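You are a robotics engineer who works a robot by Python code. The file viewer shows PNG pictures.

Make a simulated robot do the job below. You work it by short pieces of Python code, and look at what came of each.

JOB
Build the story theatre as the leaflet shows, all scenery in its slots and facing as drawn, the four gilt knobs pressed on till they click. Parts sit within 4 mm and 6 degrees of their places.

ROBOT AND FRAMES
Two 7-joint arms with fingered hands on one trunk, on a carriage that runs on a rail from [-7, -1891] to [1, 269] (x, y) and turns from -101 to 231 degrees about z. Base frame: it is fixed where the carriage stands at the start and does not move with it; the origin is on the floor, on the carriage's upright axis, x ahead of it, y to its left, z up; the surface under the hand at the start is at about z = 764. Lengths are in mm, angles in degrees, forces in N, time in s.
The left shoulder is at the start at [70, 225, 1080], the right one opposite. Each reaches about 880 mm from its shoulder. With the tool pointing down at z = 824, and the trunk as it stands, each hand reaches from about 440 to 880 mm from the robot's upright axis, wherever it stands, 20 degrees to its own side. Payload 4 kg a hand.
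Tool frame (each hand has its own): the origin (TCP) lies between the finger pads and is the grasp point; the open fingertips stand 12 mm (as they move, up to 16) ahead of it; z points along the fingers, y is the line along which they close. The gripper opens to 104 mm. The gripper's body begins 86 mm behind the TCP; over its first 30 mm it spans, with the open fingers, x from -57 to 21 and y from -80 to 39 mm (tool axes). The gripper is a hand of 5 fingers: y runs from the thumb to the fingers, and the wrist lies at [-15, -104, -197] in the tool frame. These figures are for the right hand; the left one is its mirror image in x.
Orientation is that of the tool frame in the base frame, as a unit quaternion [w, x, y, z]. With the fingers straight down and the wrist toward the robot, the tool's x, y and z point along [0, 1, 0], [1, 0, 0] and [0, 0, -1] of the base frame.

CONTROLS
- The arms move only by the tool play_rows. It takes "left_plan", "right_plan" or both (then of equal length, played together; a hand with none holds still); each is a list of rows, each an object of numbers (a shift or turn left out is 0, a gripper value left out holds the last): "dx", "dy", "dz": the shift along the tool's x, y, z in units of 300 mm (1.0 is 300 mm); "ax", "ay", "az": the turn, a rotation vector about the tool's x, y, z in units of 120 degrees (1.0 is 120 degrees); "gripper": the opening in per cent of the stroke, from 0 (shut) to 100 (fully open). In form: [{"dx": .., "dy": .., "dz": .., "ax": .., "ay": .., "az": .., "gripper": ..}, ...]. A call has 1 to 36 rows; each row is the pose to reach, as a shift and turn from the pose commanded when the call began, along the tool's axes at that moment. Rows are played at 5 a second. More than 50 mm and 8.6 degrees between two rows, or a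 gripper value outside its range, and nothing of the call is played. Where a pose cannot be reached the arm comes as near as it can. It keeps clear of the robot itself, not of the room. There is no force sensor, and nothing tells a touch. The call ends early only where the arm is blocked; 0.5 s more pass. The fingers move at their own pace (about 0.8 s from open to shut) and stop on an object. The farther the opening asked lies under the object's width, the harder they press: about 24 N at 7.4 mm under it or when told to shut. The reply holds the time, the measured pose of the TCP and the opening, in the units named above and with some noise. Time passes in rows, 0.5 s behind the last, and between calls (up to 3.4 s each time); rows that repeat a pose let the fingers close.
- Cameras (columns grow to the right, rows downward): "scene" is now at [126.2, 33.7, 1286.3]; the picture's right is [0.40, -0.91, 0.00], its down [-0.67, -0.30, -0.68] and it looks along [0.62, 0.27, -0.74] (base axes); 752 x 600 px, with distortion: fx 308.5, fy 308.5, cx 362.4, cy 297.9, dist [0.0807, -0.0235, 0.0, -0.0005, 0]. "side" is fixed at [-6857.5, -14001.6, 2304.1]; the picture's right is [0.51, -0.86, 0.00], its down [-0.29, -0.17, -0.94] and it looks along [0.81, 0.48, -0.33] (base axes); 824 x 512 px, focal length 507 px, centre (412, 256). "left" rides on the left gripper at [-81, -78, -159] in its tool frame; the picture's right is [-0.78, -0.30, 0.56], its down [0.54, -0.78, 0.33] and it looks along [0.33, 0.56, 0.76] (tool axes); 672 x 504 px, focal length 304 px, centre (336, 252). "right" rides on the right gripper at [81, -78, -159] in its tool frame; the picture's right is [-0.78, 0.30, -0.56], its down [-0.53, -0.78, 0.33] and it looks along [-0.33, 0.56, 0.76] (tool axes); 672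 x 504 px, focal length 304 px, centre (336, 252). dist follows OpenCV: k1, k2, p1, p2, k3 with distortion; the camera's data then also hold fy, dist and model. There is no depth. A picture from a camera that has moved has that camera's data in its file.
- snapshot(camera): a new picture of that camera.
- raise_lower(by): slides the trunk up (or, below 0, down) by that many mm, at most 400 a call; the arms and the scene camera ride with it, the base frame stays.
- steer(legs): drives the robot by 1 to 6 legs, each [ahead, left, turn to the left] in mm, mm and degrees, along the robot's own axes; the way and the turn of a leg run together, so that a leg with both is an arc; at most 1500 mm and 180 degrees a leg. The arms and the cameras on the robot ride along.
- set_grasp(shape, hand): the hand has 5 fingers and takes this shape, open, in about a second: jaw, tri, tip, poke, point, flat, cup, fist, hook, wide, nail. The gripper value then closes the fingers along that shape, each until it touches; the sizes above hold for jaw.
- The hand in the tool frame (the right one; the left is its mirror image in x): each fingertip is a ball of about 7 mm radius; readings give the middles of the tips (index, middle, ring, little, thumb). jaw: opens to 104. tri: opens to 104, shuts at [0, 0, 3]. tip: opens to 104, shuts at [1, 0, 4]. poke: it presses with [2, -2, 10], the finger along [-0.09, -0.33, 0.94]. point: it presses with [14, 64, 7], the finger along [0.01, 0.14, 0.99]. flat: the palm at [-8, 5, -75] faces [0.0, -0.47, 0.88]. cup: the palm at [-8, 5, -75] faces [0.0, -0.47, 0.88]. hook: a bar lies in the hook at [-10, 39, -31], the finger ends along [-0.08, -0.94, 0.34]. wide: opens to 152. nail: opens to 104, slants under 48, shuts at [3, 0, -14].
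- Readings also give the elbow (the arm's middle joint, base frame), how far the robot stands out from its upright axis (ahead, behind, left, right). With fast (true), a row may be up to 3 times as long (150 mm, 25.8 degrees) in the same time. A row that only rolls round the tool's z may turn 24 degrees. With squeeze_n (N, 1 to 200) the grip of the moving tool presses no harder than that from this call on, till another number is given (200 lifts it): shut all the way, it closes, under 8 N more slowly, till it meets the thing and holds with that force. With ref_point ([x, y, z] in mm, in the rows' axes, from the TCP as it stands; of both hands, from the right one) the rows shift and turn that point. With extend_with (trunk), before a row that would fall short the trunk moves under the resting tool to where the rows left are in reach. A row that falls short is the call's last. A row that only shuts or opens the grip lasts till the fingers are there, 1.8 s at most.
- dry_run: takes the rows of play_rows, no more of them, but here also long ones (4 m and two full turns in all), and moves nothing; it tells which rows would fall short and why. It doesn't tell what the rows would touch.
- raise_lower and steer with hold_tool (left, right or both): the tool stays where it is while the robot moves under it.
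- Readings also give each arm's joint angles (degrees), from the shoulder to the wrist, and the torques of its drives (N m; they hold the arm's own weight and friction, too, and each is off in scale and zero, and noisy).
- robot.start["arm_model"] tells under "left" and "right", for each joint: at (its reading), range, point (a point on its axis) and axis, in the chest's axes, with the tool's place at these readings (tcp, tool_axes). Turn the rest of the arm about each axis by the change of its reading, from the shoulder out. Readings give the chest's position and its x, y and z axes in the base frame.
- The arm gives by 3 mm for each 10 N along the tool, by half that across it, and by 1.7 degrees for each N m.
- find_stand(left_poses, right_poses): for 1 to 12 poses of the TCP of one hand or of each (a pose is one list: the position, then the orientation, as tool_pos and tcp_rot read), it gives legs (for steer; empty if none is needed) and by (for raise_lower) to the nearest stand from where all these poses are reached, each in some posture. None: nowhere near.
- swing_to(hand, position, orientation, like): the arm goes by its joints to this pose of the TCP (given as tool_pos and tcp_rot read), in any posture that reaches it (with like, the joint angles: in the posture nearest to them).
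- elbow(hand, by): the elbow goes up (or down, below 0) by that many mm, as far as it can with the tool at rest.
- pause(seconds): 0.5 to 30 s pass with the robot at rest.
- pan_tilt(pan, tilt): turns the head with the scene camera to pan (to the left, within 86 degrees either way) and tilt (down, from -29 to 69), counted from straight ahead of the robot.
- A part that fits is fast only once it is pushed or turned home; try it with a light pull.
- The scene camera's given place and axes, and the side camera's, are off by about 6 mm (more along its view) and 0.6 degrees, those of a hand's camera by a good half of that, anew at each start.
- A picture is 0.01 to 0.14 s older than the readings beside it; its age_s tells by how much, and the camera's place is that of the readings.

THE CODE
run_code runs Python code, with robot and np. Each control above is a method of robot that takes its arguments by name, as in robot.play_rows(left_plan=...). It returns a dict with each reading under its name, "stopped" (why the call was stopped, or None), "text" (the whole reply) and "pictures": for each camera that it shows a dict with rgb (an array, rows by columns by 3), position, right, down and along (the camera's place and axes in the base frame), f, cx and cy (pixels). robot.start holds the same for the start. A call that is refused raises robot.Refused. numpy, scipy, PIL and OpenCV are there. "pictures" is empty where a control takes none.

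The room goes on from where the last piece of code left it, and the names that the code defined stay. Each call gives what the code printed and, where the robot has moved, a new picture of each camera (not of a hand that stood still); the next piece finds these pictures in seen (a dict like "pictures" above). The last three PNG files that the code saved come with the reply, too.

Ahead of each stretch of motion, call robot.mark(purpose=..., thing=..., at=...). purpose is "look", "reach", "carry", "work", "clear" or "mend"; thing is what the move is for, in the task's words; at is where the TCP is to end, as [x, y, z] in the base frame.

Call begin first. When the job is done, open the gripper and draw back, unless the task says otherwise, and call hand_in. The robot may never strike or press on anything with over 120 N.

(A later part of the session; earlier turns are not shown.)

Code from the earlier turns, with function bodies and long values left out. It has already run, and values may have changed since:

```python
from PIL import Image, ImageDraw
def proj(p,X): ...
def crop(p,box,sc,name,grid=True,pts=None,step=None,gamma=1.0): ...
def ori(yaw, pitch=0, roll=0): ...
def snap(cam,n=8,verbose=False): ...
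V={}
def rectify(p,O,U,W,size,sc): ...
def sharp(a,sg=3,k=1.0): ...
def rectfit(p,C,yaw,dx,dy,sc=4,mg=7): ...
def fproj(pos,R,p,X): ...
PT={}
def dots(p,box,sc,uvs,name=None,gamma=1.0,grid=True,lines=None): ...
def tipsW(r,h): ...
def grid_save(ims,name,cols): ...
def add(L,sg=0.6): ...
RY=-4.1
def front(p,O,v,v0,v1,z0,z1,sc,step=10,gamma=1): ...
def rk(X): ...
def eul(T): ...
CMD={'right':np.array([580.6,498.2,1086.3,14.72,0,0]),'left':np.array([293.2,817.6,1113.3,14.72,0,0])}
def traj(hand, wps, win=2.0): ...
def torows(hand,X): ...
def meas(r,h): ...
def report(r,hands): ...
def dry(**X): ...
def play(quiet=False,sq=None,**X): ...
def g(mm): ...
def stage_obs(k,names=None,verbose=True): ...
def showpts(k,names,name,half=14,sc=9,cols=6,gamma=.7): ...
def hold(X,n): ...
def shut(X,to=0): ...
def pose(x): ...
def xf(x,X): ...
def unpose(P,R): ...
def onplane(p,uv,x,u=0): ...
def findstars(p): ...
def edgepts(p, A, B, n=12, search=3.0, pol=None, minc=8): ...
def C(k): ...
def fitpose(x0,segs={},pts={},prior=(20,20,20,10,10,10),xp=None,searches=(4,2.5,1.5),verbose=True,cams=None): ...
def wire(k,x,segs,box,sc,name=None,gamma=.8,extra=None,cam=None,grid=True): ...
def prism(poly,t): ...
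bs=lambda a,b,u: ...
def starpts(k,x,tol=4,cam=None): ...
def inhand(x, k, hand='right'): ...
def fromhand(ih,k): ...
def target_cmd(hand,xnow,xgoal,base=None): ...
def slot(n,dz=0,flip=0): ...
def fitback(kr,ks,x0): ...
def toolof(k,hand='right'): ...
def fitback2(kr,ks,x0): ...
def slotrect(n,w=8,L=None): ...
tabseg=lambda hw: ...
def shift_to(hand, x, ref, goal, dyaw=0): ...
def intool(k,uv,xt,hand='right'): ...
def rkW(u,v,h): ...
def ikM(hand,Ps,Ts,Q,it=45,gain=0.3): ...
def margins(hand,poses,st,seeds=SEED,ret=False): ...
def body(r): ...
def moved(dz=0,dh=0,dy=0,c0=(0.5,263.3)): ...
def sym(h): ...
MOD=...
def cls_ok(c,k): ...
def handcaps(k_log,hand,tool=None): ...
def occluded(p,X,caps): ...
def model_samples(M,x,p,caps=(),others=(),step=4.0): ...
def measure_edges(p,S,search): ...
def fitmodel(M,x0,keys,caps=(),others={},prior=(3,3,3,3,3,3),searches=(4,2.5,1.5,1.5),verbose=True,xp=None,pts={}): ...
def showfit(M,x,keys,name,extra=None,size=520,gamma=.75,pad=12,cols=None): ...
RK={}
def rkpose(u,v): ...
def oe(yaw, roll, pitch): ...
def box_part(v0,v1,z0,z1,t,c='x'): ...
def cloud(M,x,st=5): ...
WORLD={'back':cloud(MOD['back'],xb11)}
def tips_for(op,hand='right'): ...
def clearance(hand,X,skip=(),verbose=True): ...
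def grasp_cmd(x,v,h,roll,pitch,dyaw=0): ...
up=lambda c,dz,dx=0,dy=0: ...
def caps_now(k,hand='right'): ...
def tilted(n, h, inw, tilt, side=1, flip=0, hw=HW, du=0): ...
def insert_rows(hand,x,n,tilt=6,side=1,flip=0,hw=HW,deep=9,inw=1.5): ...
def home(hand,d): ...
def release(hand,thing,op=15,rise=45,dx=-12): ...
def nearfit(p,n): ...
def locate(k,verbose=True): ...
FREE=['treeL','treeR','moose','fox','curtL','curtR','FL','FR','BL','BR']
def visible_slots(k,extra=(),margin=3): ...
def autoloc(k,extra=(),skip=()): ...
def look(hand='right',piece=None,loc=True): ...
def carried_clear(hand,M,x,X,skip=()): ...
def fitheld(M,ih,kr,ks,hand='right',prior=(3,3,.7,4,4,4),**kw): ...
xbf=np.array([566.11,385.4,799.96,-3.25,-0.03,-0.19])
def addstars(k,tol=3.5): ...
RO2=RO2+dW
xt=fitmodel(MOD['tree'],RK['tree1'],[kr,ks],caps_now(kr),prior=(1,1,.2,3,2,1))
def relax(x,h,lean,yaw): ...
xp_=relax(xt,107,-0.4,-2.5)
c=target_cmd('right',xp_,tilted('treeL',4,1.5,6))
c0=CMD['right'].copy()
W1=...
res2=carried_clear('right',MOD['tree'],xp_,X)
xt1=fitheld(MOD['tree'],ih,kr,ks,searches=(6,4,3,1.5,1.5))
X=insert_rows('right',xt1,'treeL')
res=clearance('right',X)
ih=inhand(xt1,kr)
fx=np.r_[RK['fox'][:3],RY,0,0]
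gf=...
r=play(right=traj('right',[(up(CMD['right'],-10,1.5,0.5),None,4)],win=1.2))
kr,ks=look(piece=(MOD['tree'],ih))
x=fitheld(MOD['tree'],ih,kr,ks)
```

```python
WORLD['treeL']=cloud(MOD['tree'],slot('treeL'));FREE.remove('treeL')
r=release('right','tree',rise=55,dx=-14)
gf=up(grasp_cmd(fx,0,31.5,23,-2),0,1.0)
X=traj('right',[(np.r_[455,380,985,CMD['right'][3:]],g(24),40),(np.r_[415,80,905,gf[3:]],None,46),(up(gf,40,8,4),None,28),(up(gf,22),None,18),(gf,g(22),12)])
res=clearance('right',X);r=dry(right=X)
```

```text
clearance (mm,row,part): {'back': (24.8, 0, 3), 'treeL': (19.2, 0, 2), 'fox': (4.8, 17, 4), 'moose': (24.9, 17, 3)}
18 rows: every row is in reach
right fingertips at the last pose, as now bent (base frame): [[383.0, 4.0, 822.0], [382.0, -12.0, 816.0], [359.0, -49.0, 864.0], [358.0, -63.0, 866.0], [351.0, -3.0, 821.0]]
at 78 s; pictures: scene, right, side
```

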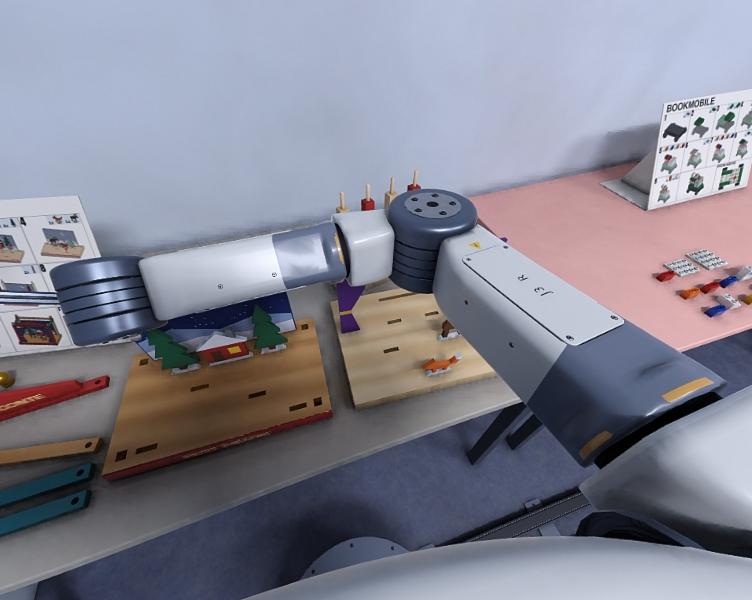

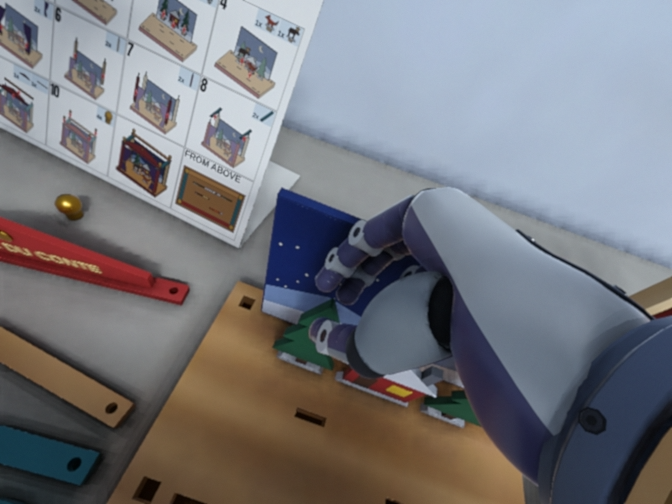

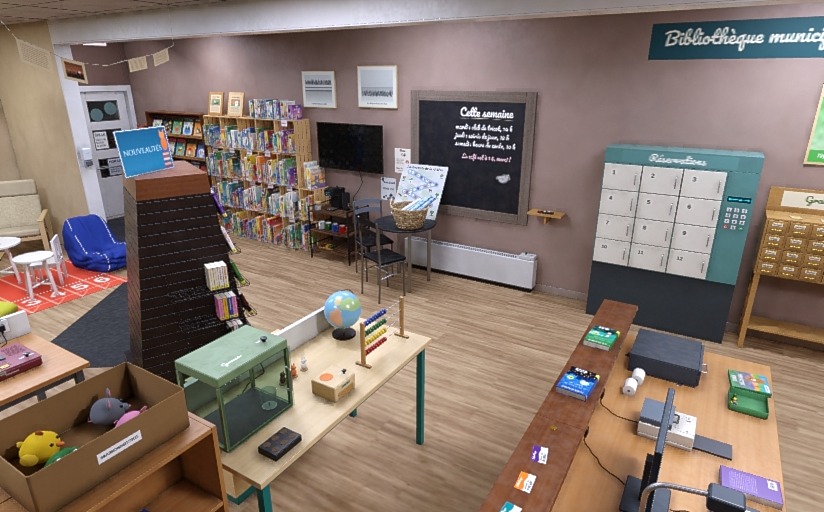

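```python
V['Rlf']=snap('right',10)
lTL,lTR,lBR=PT['lfTL'],PT['lfTR'],PT['lfBR'];U=(lTR-lTL)/np.linalg.norm(lTR-lTL);W=(lBR-lTR)/np.linalg.norm(lBR-lTR)
a=sharp(rectify(C('Rlf'),lTL+200*U+20*W,U,W,(215,100),7),6);b=sharp(rectify(C('R_28'),lTL+200*U+200*W,U,W,(215,100),7),6)
Image.fromarray(np.vstack([a,b])).save('b.png')
gf=up(grasp_cmd(fx,0,29.3,23,-2),0,1.0)
robot.mark(purpose='reach',thing='fox',at=[float(a) for a in gf[:3]])
X=traj('right',[(np.r_[455,380,985,CMD['right'][3:]],g(24),40),(np.r_[415,80,905,gf[3:]],None,46),(up(gf,42,8,4),None,28),(up(gf,24),None,18),(gf,g(22),12)])
r=play(right=shut(X),sq=8)
kr,ks=look()
xo=fitmodel(MOD['fox'],RK['fox'],[kr,ks],caps_now(kr),prior=(1,1,.2,3,2,1));print('was',RK['fox'],'tool',toolof(kr));showfit(MOD['fox'],xo,[kr,ks],'a.png',size=600)
```

```text
right t 83.4 cmd [367.08  -3.19 820.44  -3.32  -1.84  23.01] 
  meas-cmd [ 0.02 -1.51 -0.84  0.21  0.06 -0.22] open 0.7 q [64.1, 83.4, -97.5, 134.7, -146.0, 34.8, -99.6] 
  tq [5.49, 3.62, 4.83, 2.13, -0.28, -0.49, 0.02] chest z 1149.9 elbow [58.6, -302.9, 1119.9] 
  tips [[10.7, 9.0, 4.2], [-9.4, 9.2, 4.2], [-25.1, -7.0, -57.2], [-36.4, -9.2, -63.3], [0.0, -10.3, 2.3]]
['BR'] R_29 e [-0.12 -0.3  -0.51 -0.03  0.03 -0.01] n 1 rms px 0.02
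['moose', 'fox', 'curtL', 'curtR', 'FL', 'FR', 'BR'] S_29 e [-0.04  0.15 -0.01  0.01  0.   -0.  ] n 7 rms px 0.06
  {'R_29': (28, 0.21), 'S_29': (6, 0.23)} 
  pose [365.37  -0.35 791.21  -3.13  -0.62   0.26] sd [0.17 0.22 0.22 0.37 0.28 0.46]
was [366.08  -3.19 791.14  -4.32   0.63   0.12] tool [365.93  -5.09 820.71  -3.09  -1.86  22.68]
at 83 s; pictures: scene, right, side, b.png, a.png
```

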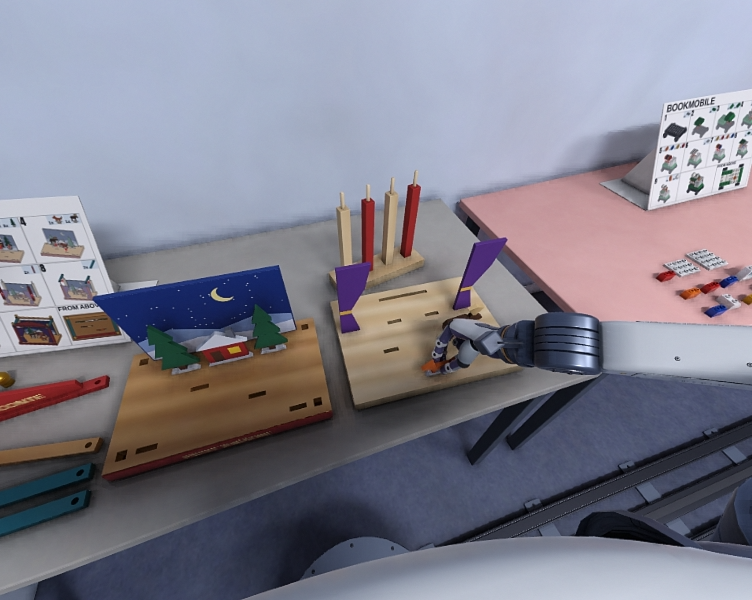

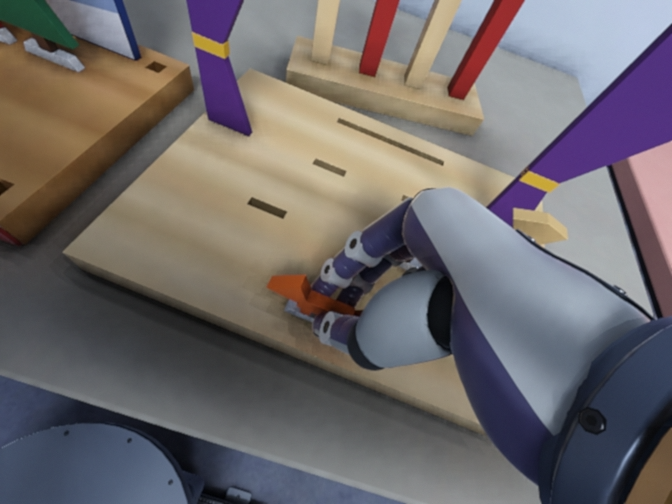

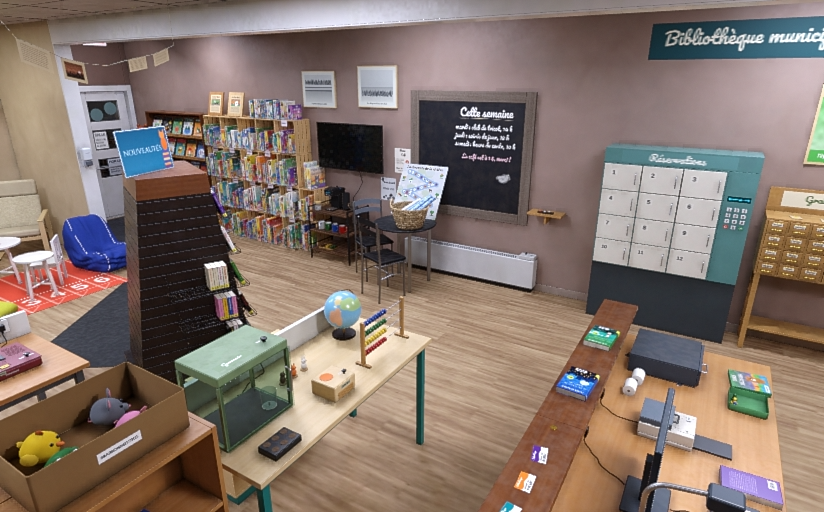

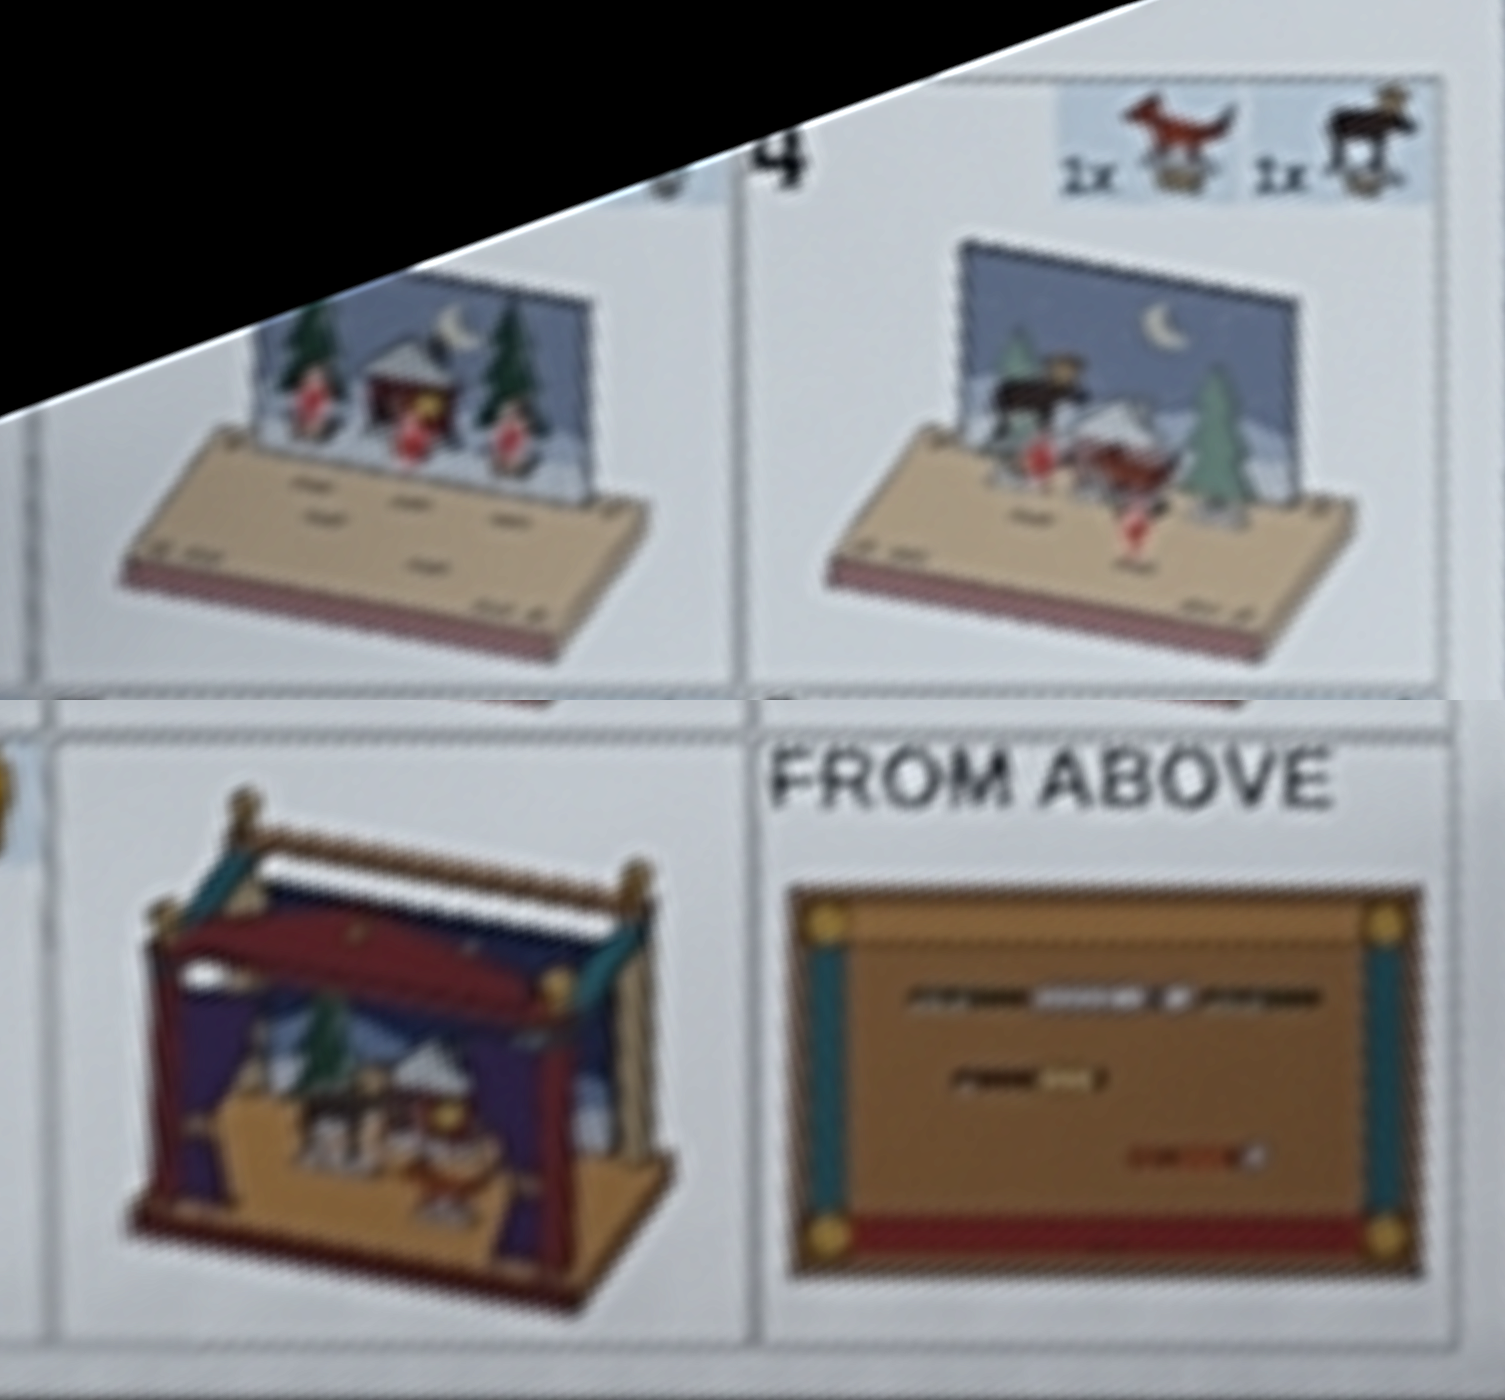

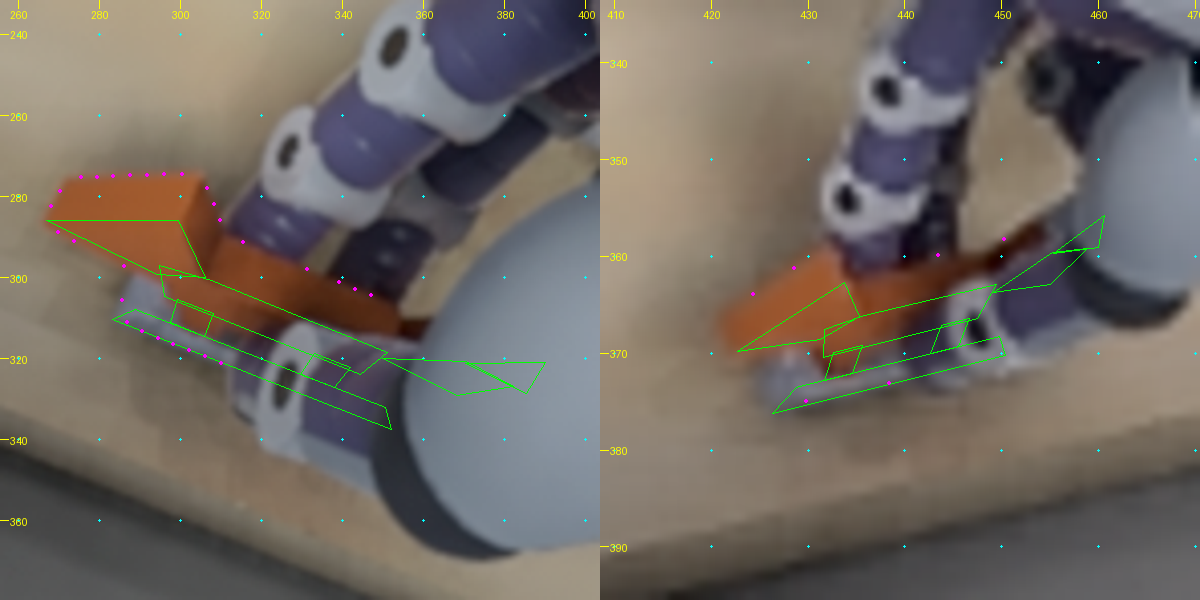

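```python
robot.mark(purpose='carry',thing='fox',at=[431,338,825])
WORLD.pop('fox');xp_=xo.copy();xp_[1]-=1.5
c=target_cmd('right',xp_,tilted('fox',4,1.5,6));print(c)
c0=CMD['right'].copy()
W1=[(up(c0,24),None,10),(up(c0,42,12,15),None,20),(np.r_[415,200,875,c[3:]],None,42),(up(c,16,-3,-15),None,35),(c,None,8)]
X=traj('right',W1)
res=clearance('right',X);res2=carried_clear('right',MOD['fox'],xp_,X);r=robot.dry_run(right_plan=torows('right',X));print(r['text'][:300])
assert min(v[0] for v in res.values())>3 and min(v[0] for v in res2.values())>6 and 'every row is in reach' in r['text']
r=play(right=X)
ih=inhand(xo,kr);KG=kr
kr,ks=look(piece=(MOD['fox'],ih))
xo1=fitheld(MOD['fox'],ih,kr,ks,searches=(6,4,3,1.5,1.5));print('goal',tilted('fox',4,1.5,6));showfit(MOD['fox'],xo1,[kr,ks],'a.png',size=700,extra=[slotrect('fox')])
for n in('fox','house','tree1','tree2'):print(n,rectfit(C(ks),np.r_[RK[n][:2],RO2[2]],RY,8,30),RK[n][:3])
```

```text
[432.84 343.68 845.74  -3.82  -2.43  16.75]
clearance (mm,row,part): {'moose': (29.2, 0, 12)}
carried clearance {}
every row is in reach
right fingertips at the last pose, as now bent (base frame): [[441.0, 353.0, 843.0], [440.0, 334.0, 838.0], [424.0, 302.0, 893.0], [422.0, 290.0, 895.0], [421.0, 344.0, 842.0]]
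right t 87.2 cmd [432.84 343.68 845.74  -3.82  -2.43  16.75] 
  meas-cmd [-1.64 -1.08  0.26  0.4   0.04  0.03] open 0.0 q [71.4, 10.3, -94.7, 114.2, -147.3, 84.2, -70.5] 
  tq [13.73, -1.27, 6.25, 1.66, -1.0, -0.19, 0.07] chest z 1149.4 elbow [360.1, -40.5, 1040.5] 
  tips [[9.2, 6.7, 5.0], [-9.4, 9.2, 4.2], [-25.5, -5.2, -64.8], [-36.3, -5.1, -71.0], [-0.8, -10.7, 3.6]]
['moose', 'curtR', 'FR'] R_30 e [ 0.29 -1.23 -0.41 -0.01 -0.01  0.  ] n 3 rms px 0.13
['moose', 'curtL', 'curtR', 'FL', 'FR'] S_30 e [-0.06  0.03  0.12  0.01  0.    0.01] n 5 rms px 0.07
  {'R_30': (28, 0.23), 'S_30': (5, 0.18)} 
  pose [429.09 344.15 816.64   2.72   2.02  -4.53] sd [0.28 0.35 0.79 0.42 0.35 0.77]
  pred [430.36 343.5  816.03  -3.29   0.04  -5.86] tool [431.42 341.9  845.85  -3.51  -2.51  16.56]
goal [430.63 341.86 816.57  -3.36   0.    -6.  ]
fox (array([366.28,  -1.39, 790.37]), np.float64(8.346151716703186), np.float64(31.79733080829665)) [366.08  -3.19 791.14]
house (array([441.65,  68.03, 790.37]), np.float64(8.614797814345753), np.float64(31.921587975198385)) [441.99  68.07 790.36]
tree1 (array([511.95,  24.  , 790.37]), np.float64(8.586661546338874), np.float64(30.34049372613195)) [509.49  33.38 791.29]
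tree2 (array([487.5 , -66.69, 790.37]), np.float64(12.78255813953487), np.float64(33.22405131826742)) [502.92 -56.39 791.09]
at 87 s; pictures: scene, right, side, a.png
```

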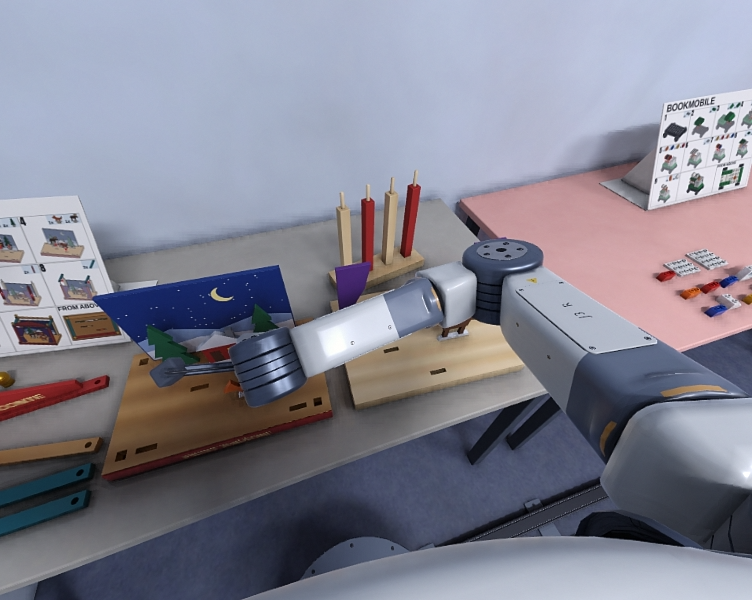

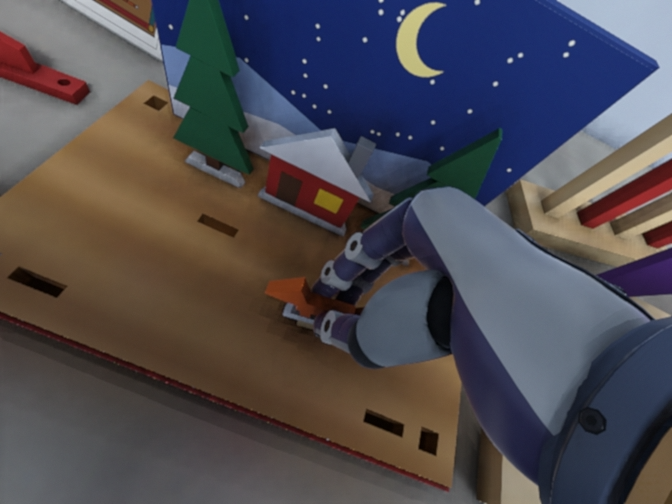

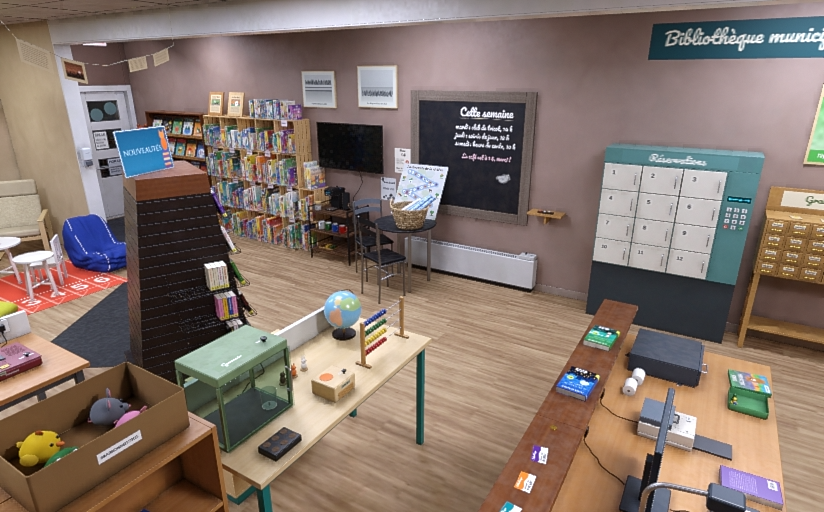

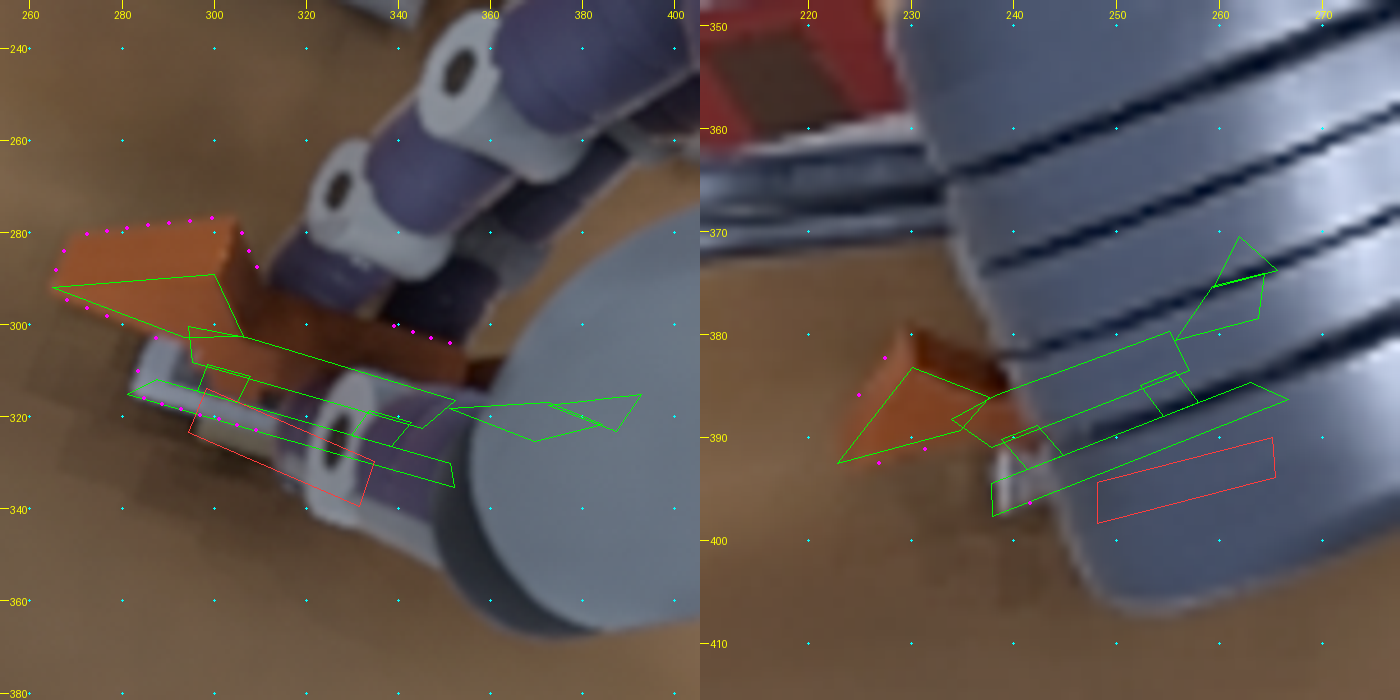

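```python
def offs(x,d): y=x.copy();y[:3]=xf(x,d)[0];return y
xo1t=offs(xo1,(0.4,-1.0,0))
c=target_cmd('right',xo1t,tilted('fox',2.5,1.5,6));print(c)
r=play(right=traj('right',[(c,None,2,3)],win=1.2))
ih=inhand(xo1,kr)
kr,ks=look(piece=(MOD['fox'],ih))
xo2=fitheld(MOD['fox'],ih,kr,ks,prior=(2,2,.5,3,2,1.5));print('goal',tilted('fox',2.5,1.5,6))
xo2t=offs(xo2,(0.4,-1.0,0))
box=(275,295,335,340)
grid_save([crop(V[kr],box,13,None,gamma=.6,step=5),wire(kr,xo2t,[bs((15,0),(15,-15.3),-3.7),bs((15,-15.3),(-15,-15.3),-3.7),bs((25.5,0),(-25,0),-3.7),((-3.7,25.5,0),(3.7,25.5,0)),((-3.7,15,-15.3),(3.7,15,-15.3))],box,13,gamma=.6,extra=[slotrect('fox')])],'a.png',2)
```

```text
[432.99 342.81 844.19  -9.9   -0.25  15.51]
right t 88.3 cmd [432.99 342.81 844.19  -9.9   -0.25  15.51] 
  meas-cmd [-1.09 -1.11 -0.39  0.1   0.07 -0.03] open 0.3 q [70.8, 7.3, -95.7, 113.7, -150.2, 91.0, -64.5] 
  tq [13.04, -1.01, 6.07, 2.03, -0.95, 0.09, 0.05] chest z 1149.4 elbow [361.2, -25.2, 1037.4] 
  tips [[9.2, 6.7, 5.0], [-9.4, 9.2, 4.2], [-25.5, -5.2, -64.8], [-36.3, -5.1, -71.0], [-1.1, -11.2, 2.6]]
['moose', 'curtR'] R_31 e [ 0.15  0.16  0.54  0.01 -0.01 -0.  ] n 2 rms px 0.02
['moose', 'curtL', 'curtR', 'FL', 'FR', 'BR'] S_31 e [-0.03  0.1   0.06  0.01  0.    0.01] n 6 rms px 0.05
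  {'R_31': (32, 0.2)} 
  pose [430.47 343.24 816.09  -5.11   1.14  -5.87] sd [0.47 0.3  1.37 0.44 0.44 0.58]
  pred [431.33 343.16 815.08  -3.64  -0.09  -5.82] tool [432.37 341.39 844.4   -9.88  -0.27  15.5 ]
goal [430.63 341.86 815.07  -3.36   0.    -6.  ]
at 88 s; pictures: scene, right, side, a.png
```

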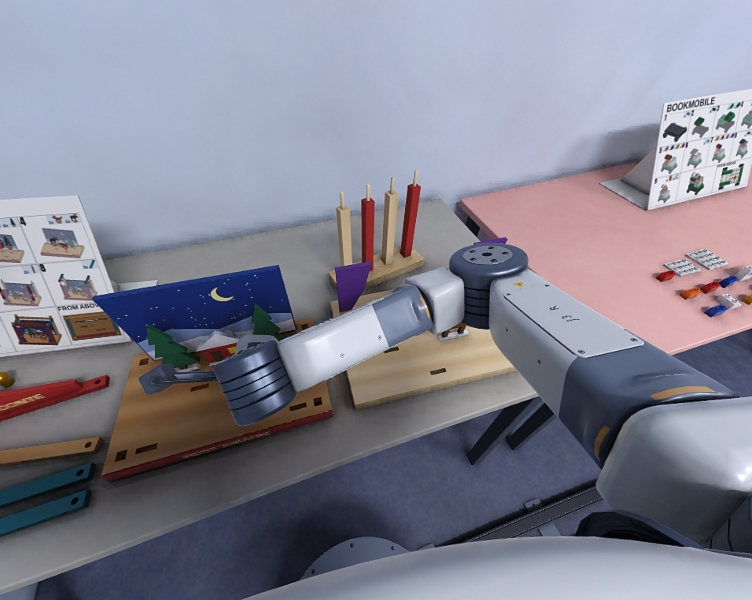

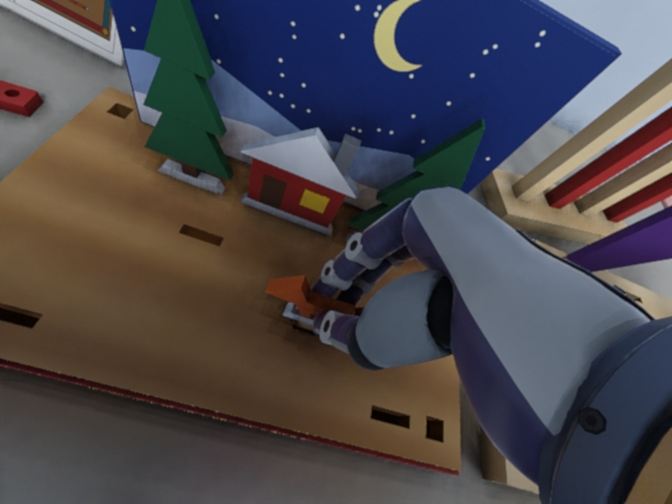

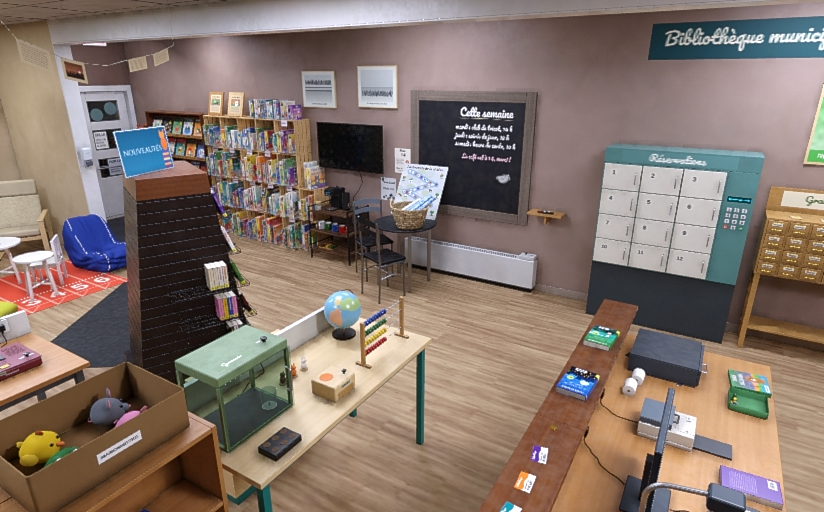

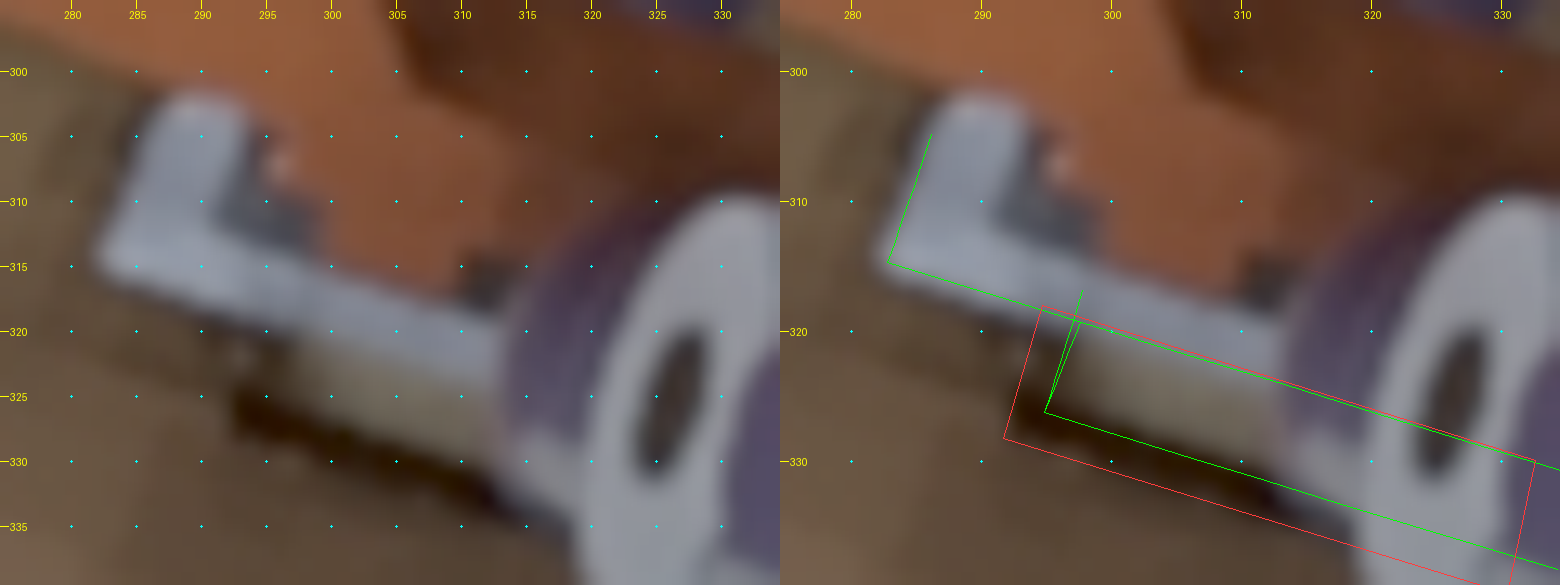

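```python
xo2t=offs(xo2,(0.1,-1.3,-0.5));xo2t[3]=-4.4;xo2t[4]=0.6
robot.mark(purpose='work',thing='fox',at=[432,338,824])
X=insert_rows('right',xo2t,'fox')[1:];res=clearance('right',X)
r=play(right=X)
ih=inhand(xo2,kr)
kr,ks=look(piece=(MOD['fox'],ih))
xo3=fitheld(MOD['fox'],ih,kr,ks,prior=(2,2,.5,3,2,1.5));print('goal',tilted('fox',-9,0,0));crop(V[kr],(255,265,355,345),10,'a.png',gamma=.6)
```

```text
clearance (mm,row,part): {}
right t 90.4 cmd [432.67 339.61 830.54  -8.87  -0.22  21.41] 
  meas-cmd [-2.77 -1.91  1.56  0.27  0.34 -0.24] open 0.2 q [68.4, 11.6, -97.2, 116.1, -155.8, 84.6, -62.3] 
  tq [12.34, 0.13, 5.5, 1.85, -0.47, 0.12, -0.07] chest z 1149.4 elbow [351.6, -49.9, 1022.1] 
  tips [[9.1, 6.0, 4.5], [-9.5, 7.4, 2.5], [-25.5, -5.2, -64.8], [-36.3, -5.1, -71.0], [0.2, -9.6, 3.0]]
['moose'] R_32 e [-0.41  0.09 -0.2   0.    0.02  0.01] n 1 rms px 0.01
['curtL', 'FL', 'BR'] S_32 e [ 0.01  0.14 -0.01  0.02  0.   -0.  ] n 3 rms px 0.03
  {'R_32': (17, 0.15), 'S_32': (3, 0.25)} 
  pose [431.71 341.65 804.79  -1.03  -0.85  -4.  ] sd [0.29 0.42 0.58 0.42 0.38 0.64]
  pred [428.89 342.67 804.53  -3.81   0.4   -0.24] tool [430.28 338.12 832.57  -8.64  -0.01  21.18]
goal [430.61 341.55 802.09  -3.36   0.     0.  ]
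at 90 s; pictures: scene, right, side, a.png
```

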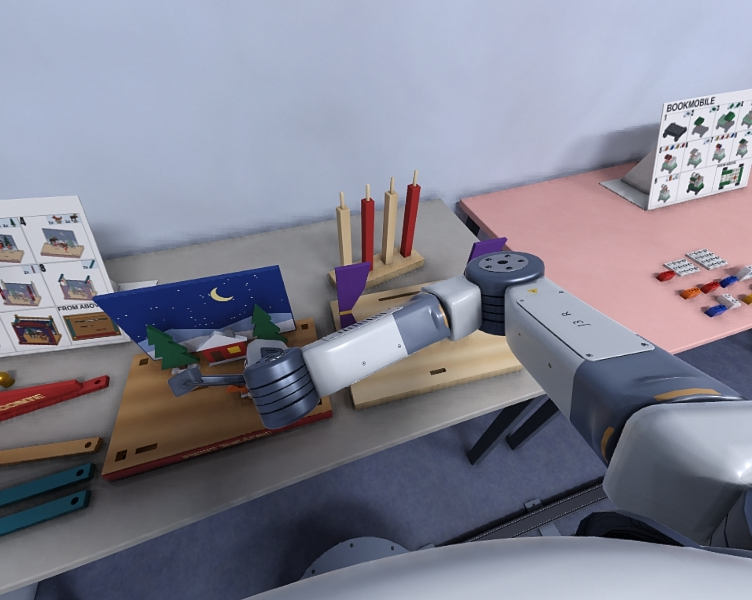

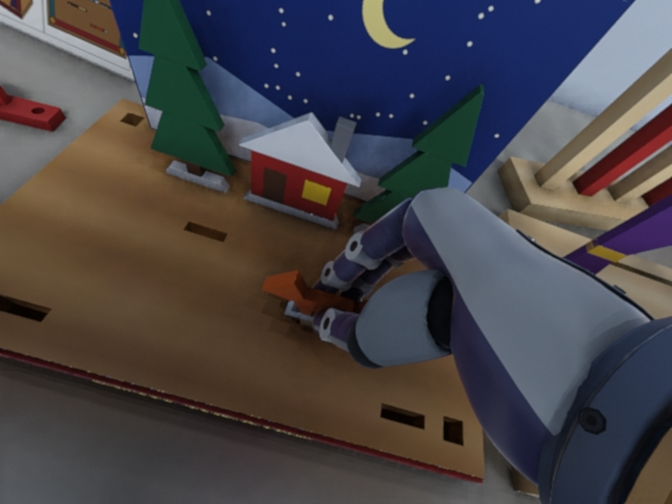

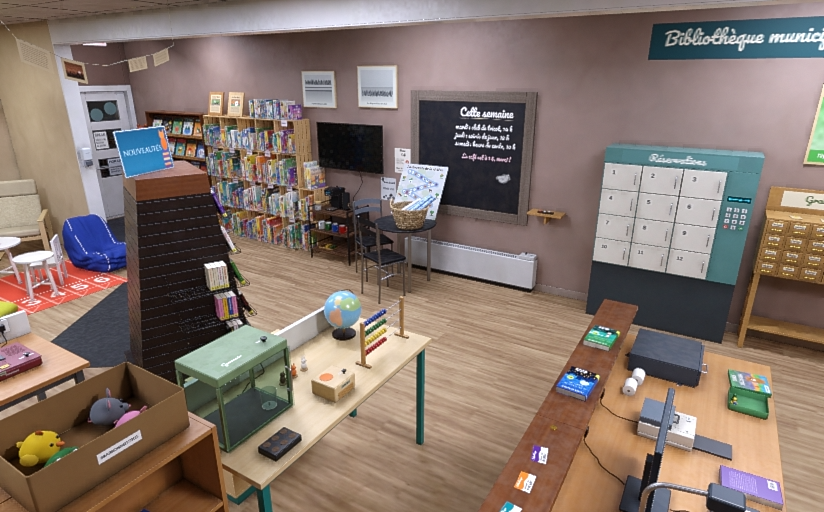

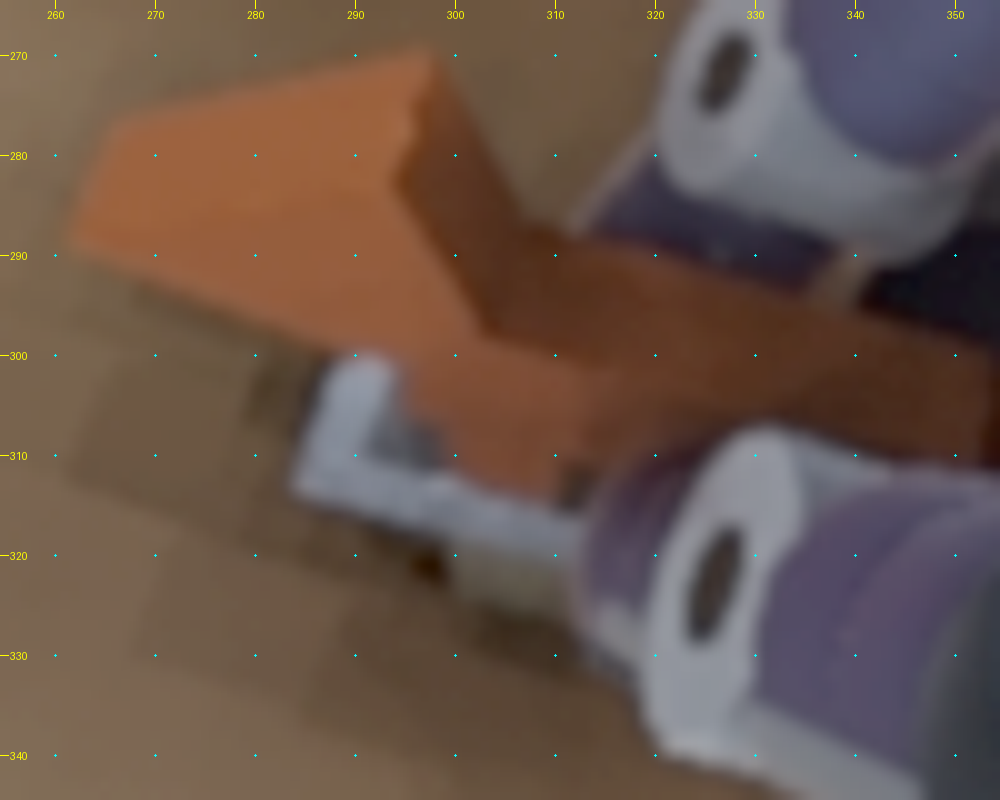

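```python
add([(kr,'st_'+n,proj(C(kr),nearfit(C(kr),n))[0]) for n in('moose','curtR','FR')],0.2);locate(kr)
for z,ro in((804,0),(807,-3),(810,-4),(810,-8)):
    x0=np.array([430.5,341,z,-3,0,ro]);x=fitmodel(MOD['fox'],x0,[kr,ks],caps_now(kr),prior=(2,2,3,3,3,4),searches=(5,4,3,1.5,1.5));print(fitmodel.score)
grid_save([crop(V[k],(255,260,365,345),7,None,gamma=.6) for k in('R_31',kr)]+[dots(V[kr],(255,260,365,345),7,[],gamma=.6,lines=[(proj(C(kr),slotrect('fox')),(255,0,0))]),crop(V[ks],(215,365,270,410),13,None,gamma=.6)],'a.png',2)
showfit(MOD['fox'],x,[kr,ks],'b.png',size=700,extra=[slotrect('fox')])
```

```text
R_32 e [-0.38 -0.13 -0.21  0.02  0.01  0.06] n 3 rms px 0.21
  {'R_32': (33, 0.33), 'S_32': (5, 0.68)} 
  pose [427.73 341.42 814.37  -3.36  -1.27  -6.62] sd [0.74 0.13 1.99 0.48 0.56 0.47]
23
  {'R_32': (33, 0.33), 'S_32': (5, 0.67)} 
  pose [427.73 341.41 814.38  -3.36  -1.27  -6.63] sd [0.73 0.13 1.98 0.48 0.56 0.47]
23
  {'R_32': (33, 0.32), 'S_32': (5, 0.68)} 
  pose [427.68 341.41 814.5   -3.35  -1.29  -6.61] sd [0.7  0.13 1.9  0.47 0.55 0.45]
23
  {'R_32': (34, 0.36), 'S_32': (5, 0.68)} 
  pose [427.69 341.41 814.42  -3.49  -1.32  -6.65] sd [0.72 0.13 1.96 0.46 0.56 0.47]
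24
at 90 s; pictures: a.png, b.png
```

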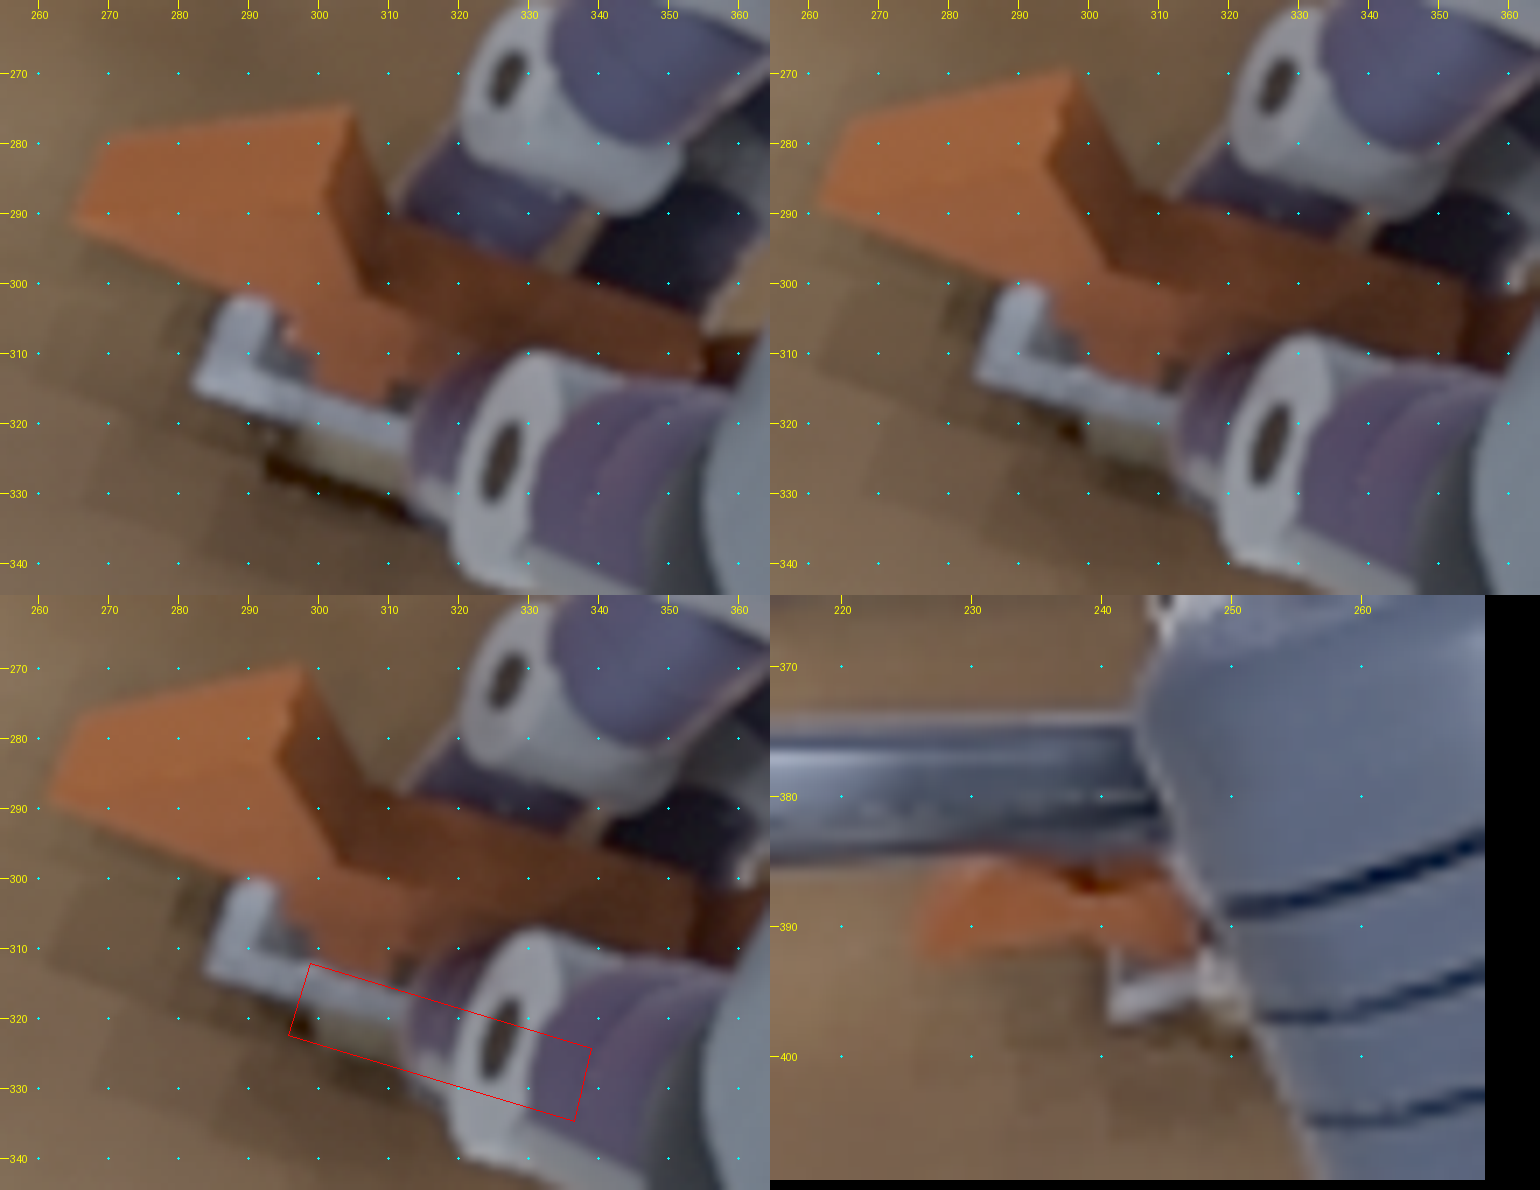

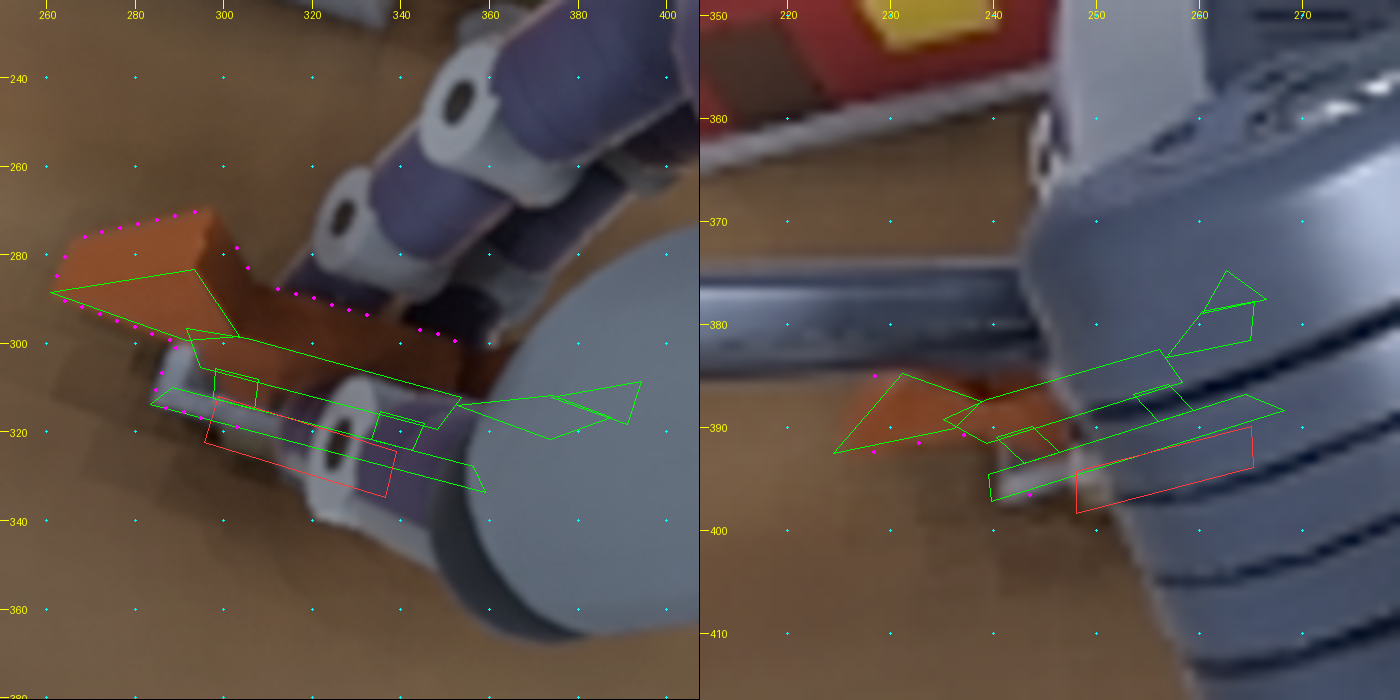

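```python
robot.mark(purpose='mend',thing='fox',at=[433,343,833])
c=CMD['right'].copy()
X=np.array([np.r_[up(c,dz,dx,dy),0] for dx,dy,dz in [(0.3,0.3,1.6),(0.7,1.2,2.6),(1,2.5,2.8),(1,3.8,2.6),(1,4,1.8)]])
r=play(right=X)
ih=inhand(x,kr)
kr,ks=look(piece=(MOD['fox'],ih));add([(kr,'st_'+n,proj(C(kr),nearfit(C(kr),n))[0]) for n in('moose','curtR','FR')],0.2);locate(kr)
x4=fitheld(MOD['fox'],ih,kr,ks,prior=(2,2,1,3,2,2))
grid_save([crop(V[kr],(255,260,365,345),7,None,gamma=.6),dots(V[kr],(255,260,365,345),7,[],gamma=.6,lines=[(proj(C(kr),slotrect('fox')),(255,0,0))])],'a.png',2)
```

```text
right t 91.6 cmd [433.67 343.61 832.34  -8.87  -0.22  21.41] 
  meas-cmd [-0.07 -1.01  0.76  0.12  0.24 -0.32] open 0.2 q [68.4, 10.9, -97.1, 115.3, -155.5, 84.6, -62.3] 
  tq [12.77, -1.0, 6.56, 2.02, -0.91, -0.13, 0.04] chest z 1149.4 elbow [353.5, -45.0, 1021.5] 
  tips [[9.1, 4.7, 3.5], [-9.5, 7.4, 2.5], [-25.5, -5.2, -64.8], [-36.3, -5.1, -71.0], [-0.9, -7.8, 2.9]]
['moose', 'curtR', 'FR'] R_33 e [-0.76 -0.44  0.85 -0.    0.01  0.01] n 3 rms px 0.13
['moose', 'curtL', 'FL', 'FR', 'BR'] S_33 e [-0.04  0.31 -0.12  0.01  0.   -0.01] n 5 rms px 0.08
R_33 e [-0.77 -0.44  0.93  0.    0.01  0.02] n 3 rms px 0.15
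  {'R_33': (30, 0.15), 'S_33': (5, 0.57)} 
  pose [429.16 344.84 814.67  -0.55   0.41  -9.22] sd [0.3  0.18 0.83 0.34 0.34 0.53]
  pred [429.88 345.26 814.54  -3.55  -1.3   -6.7 ] tool [432.56 341.87 832.69  -8.64  -0.02  21.15]
at 92 s; pictures: scene, right, side, a.png
```

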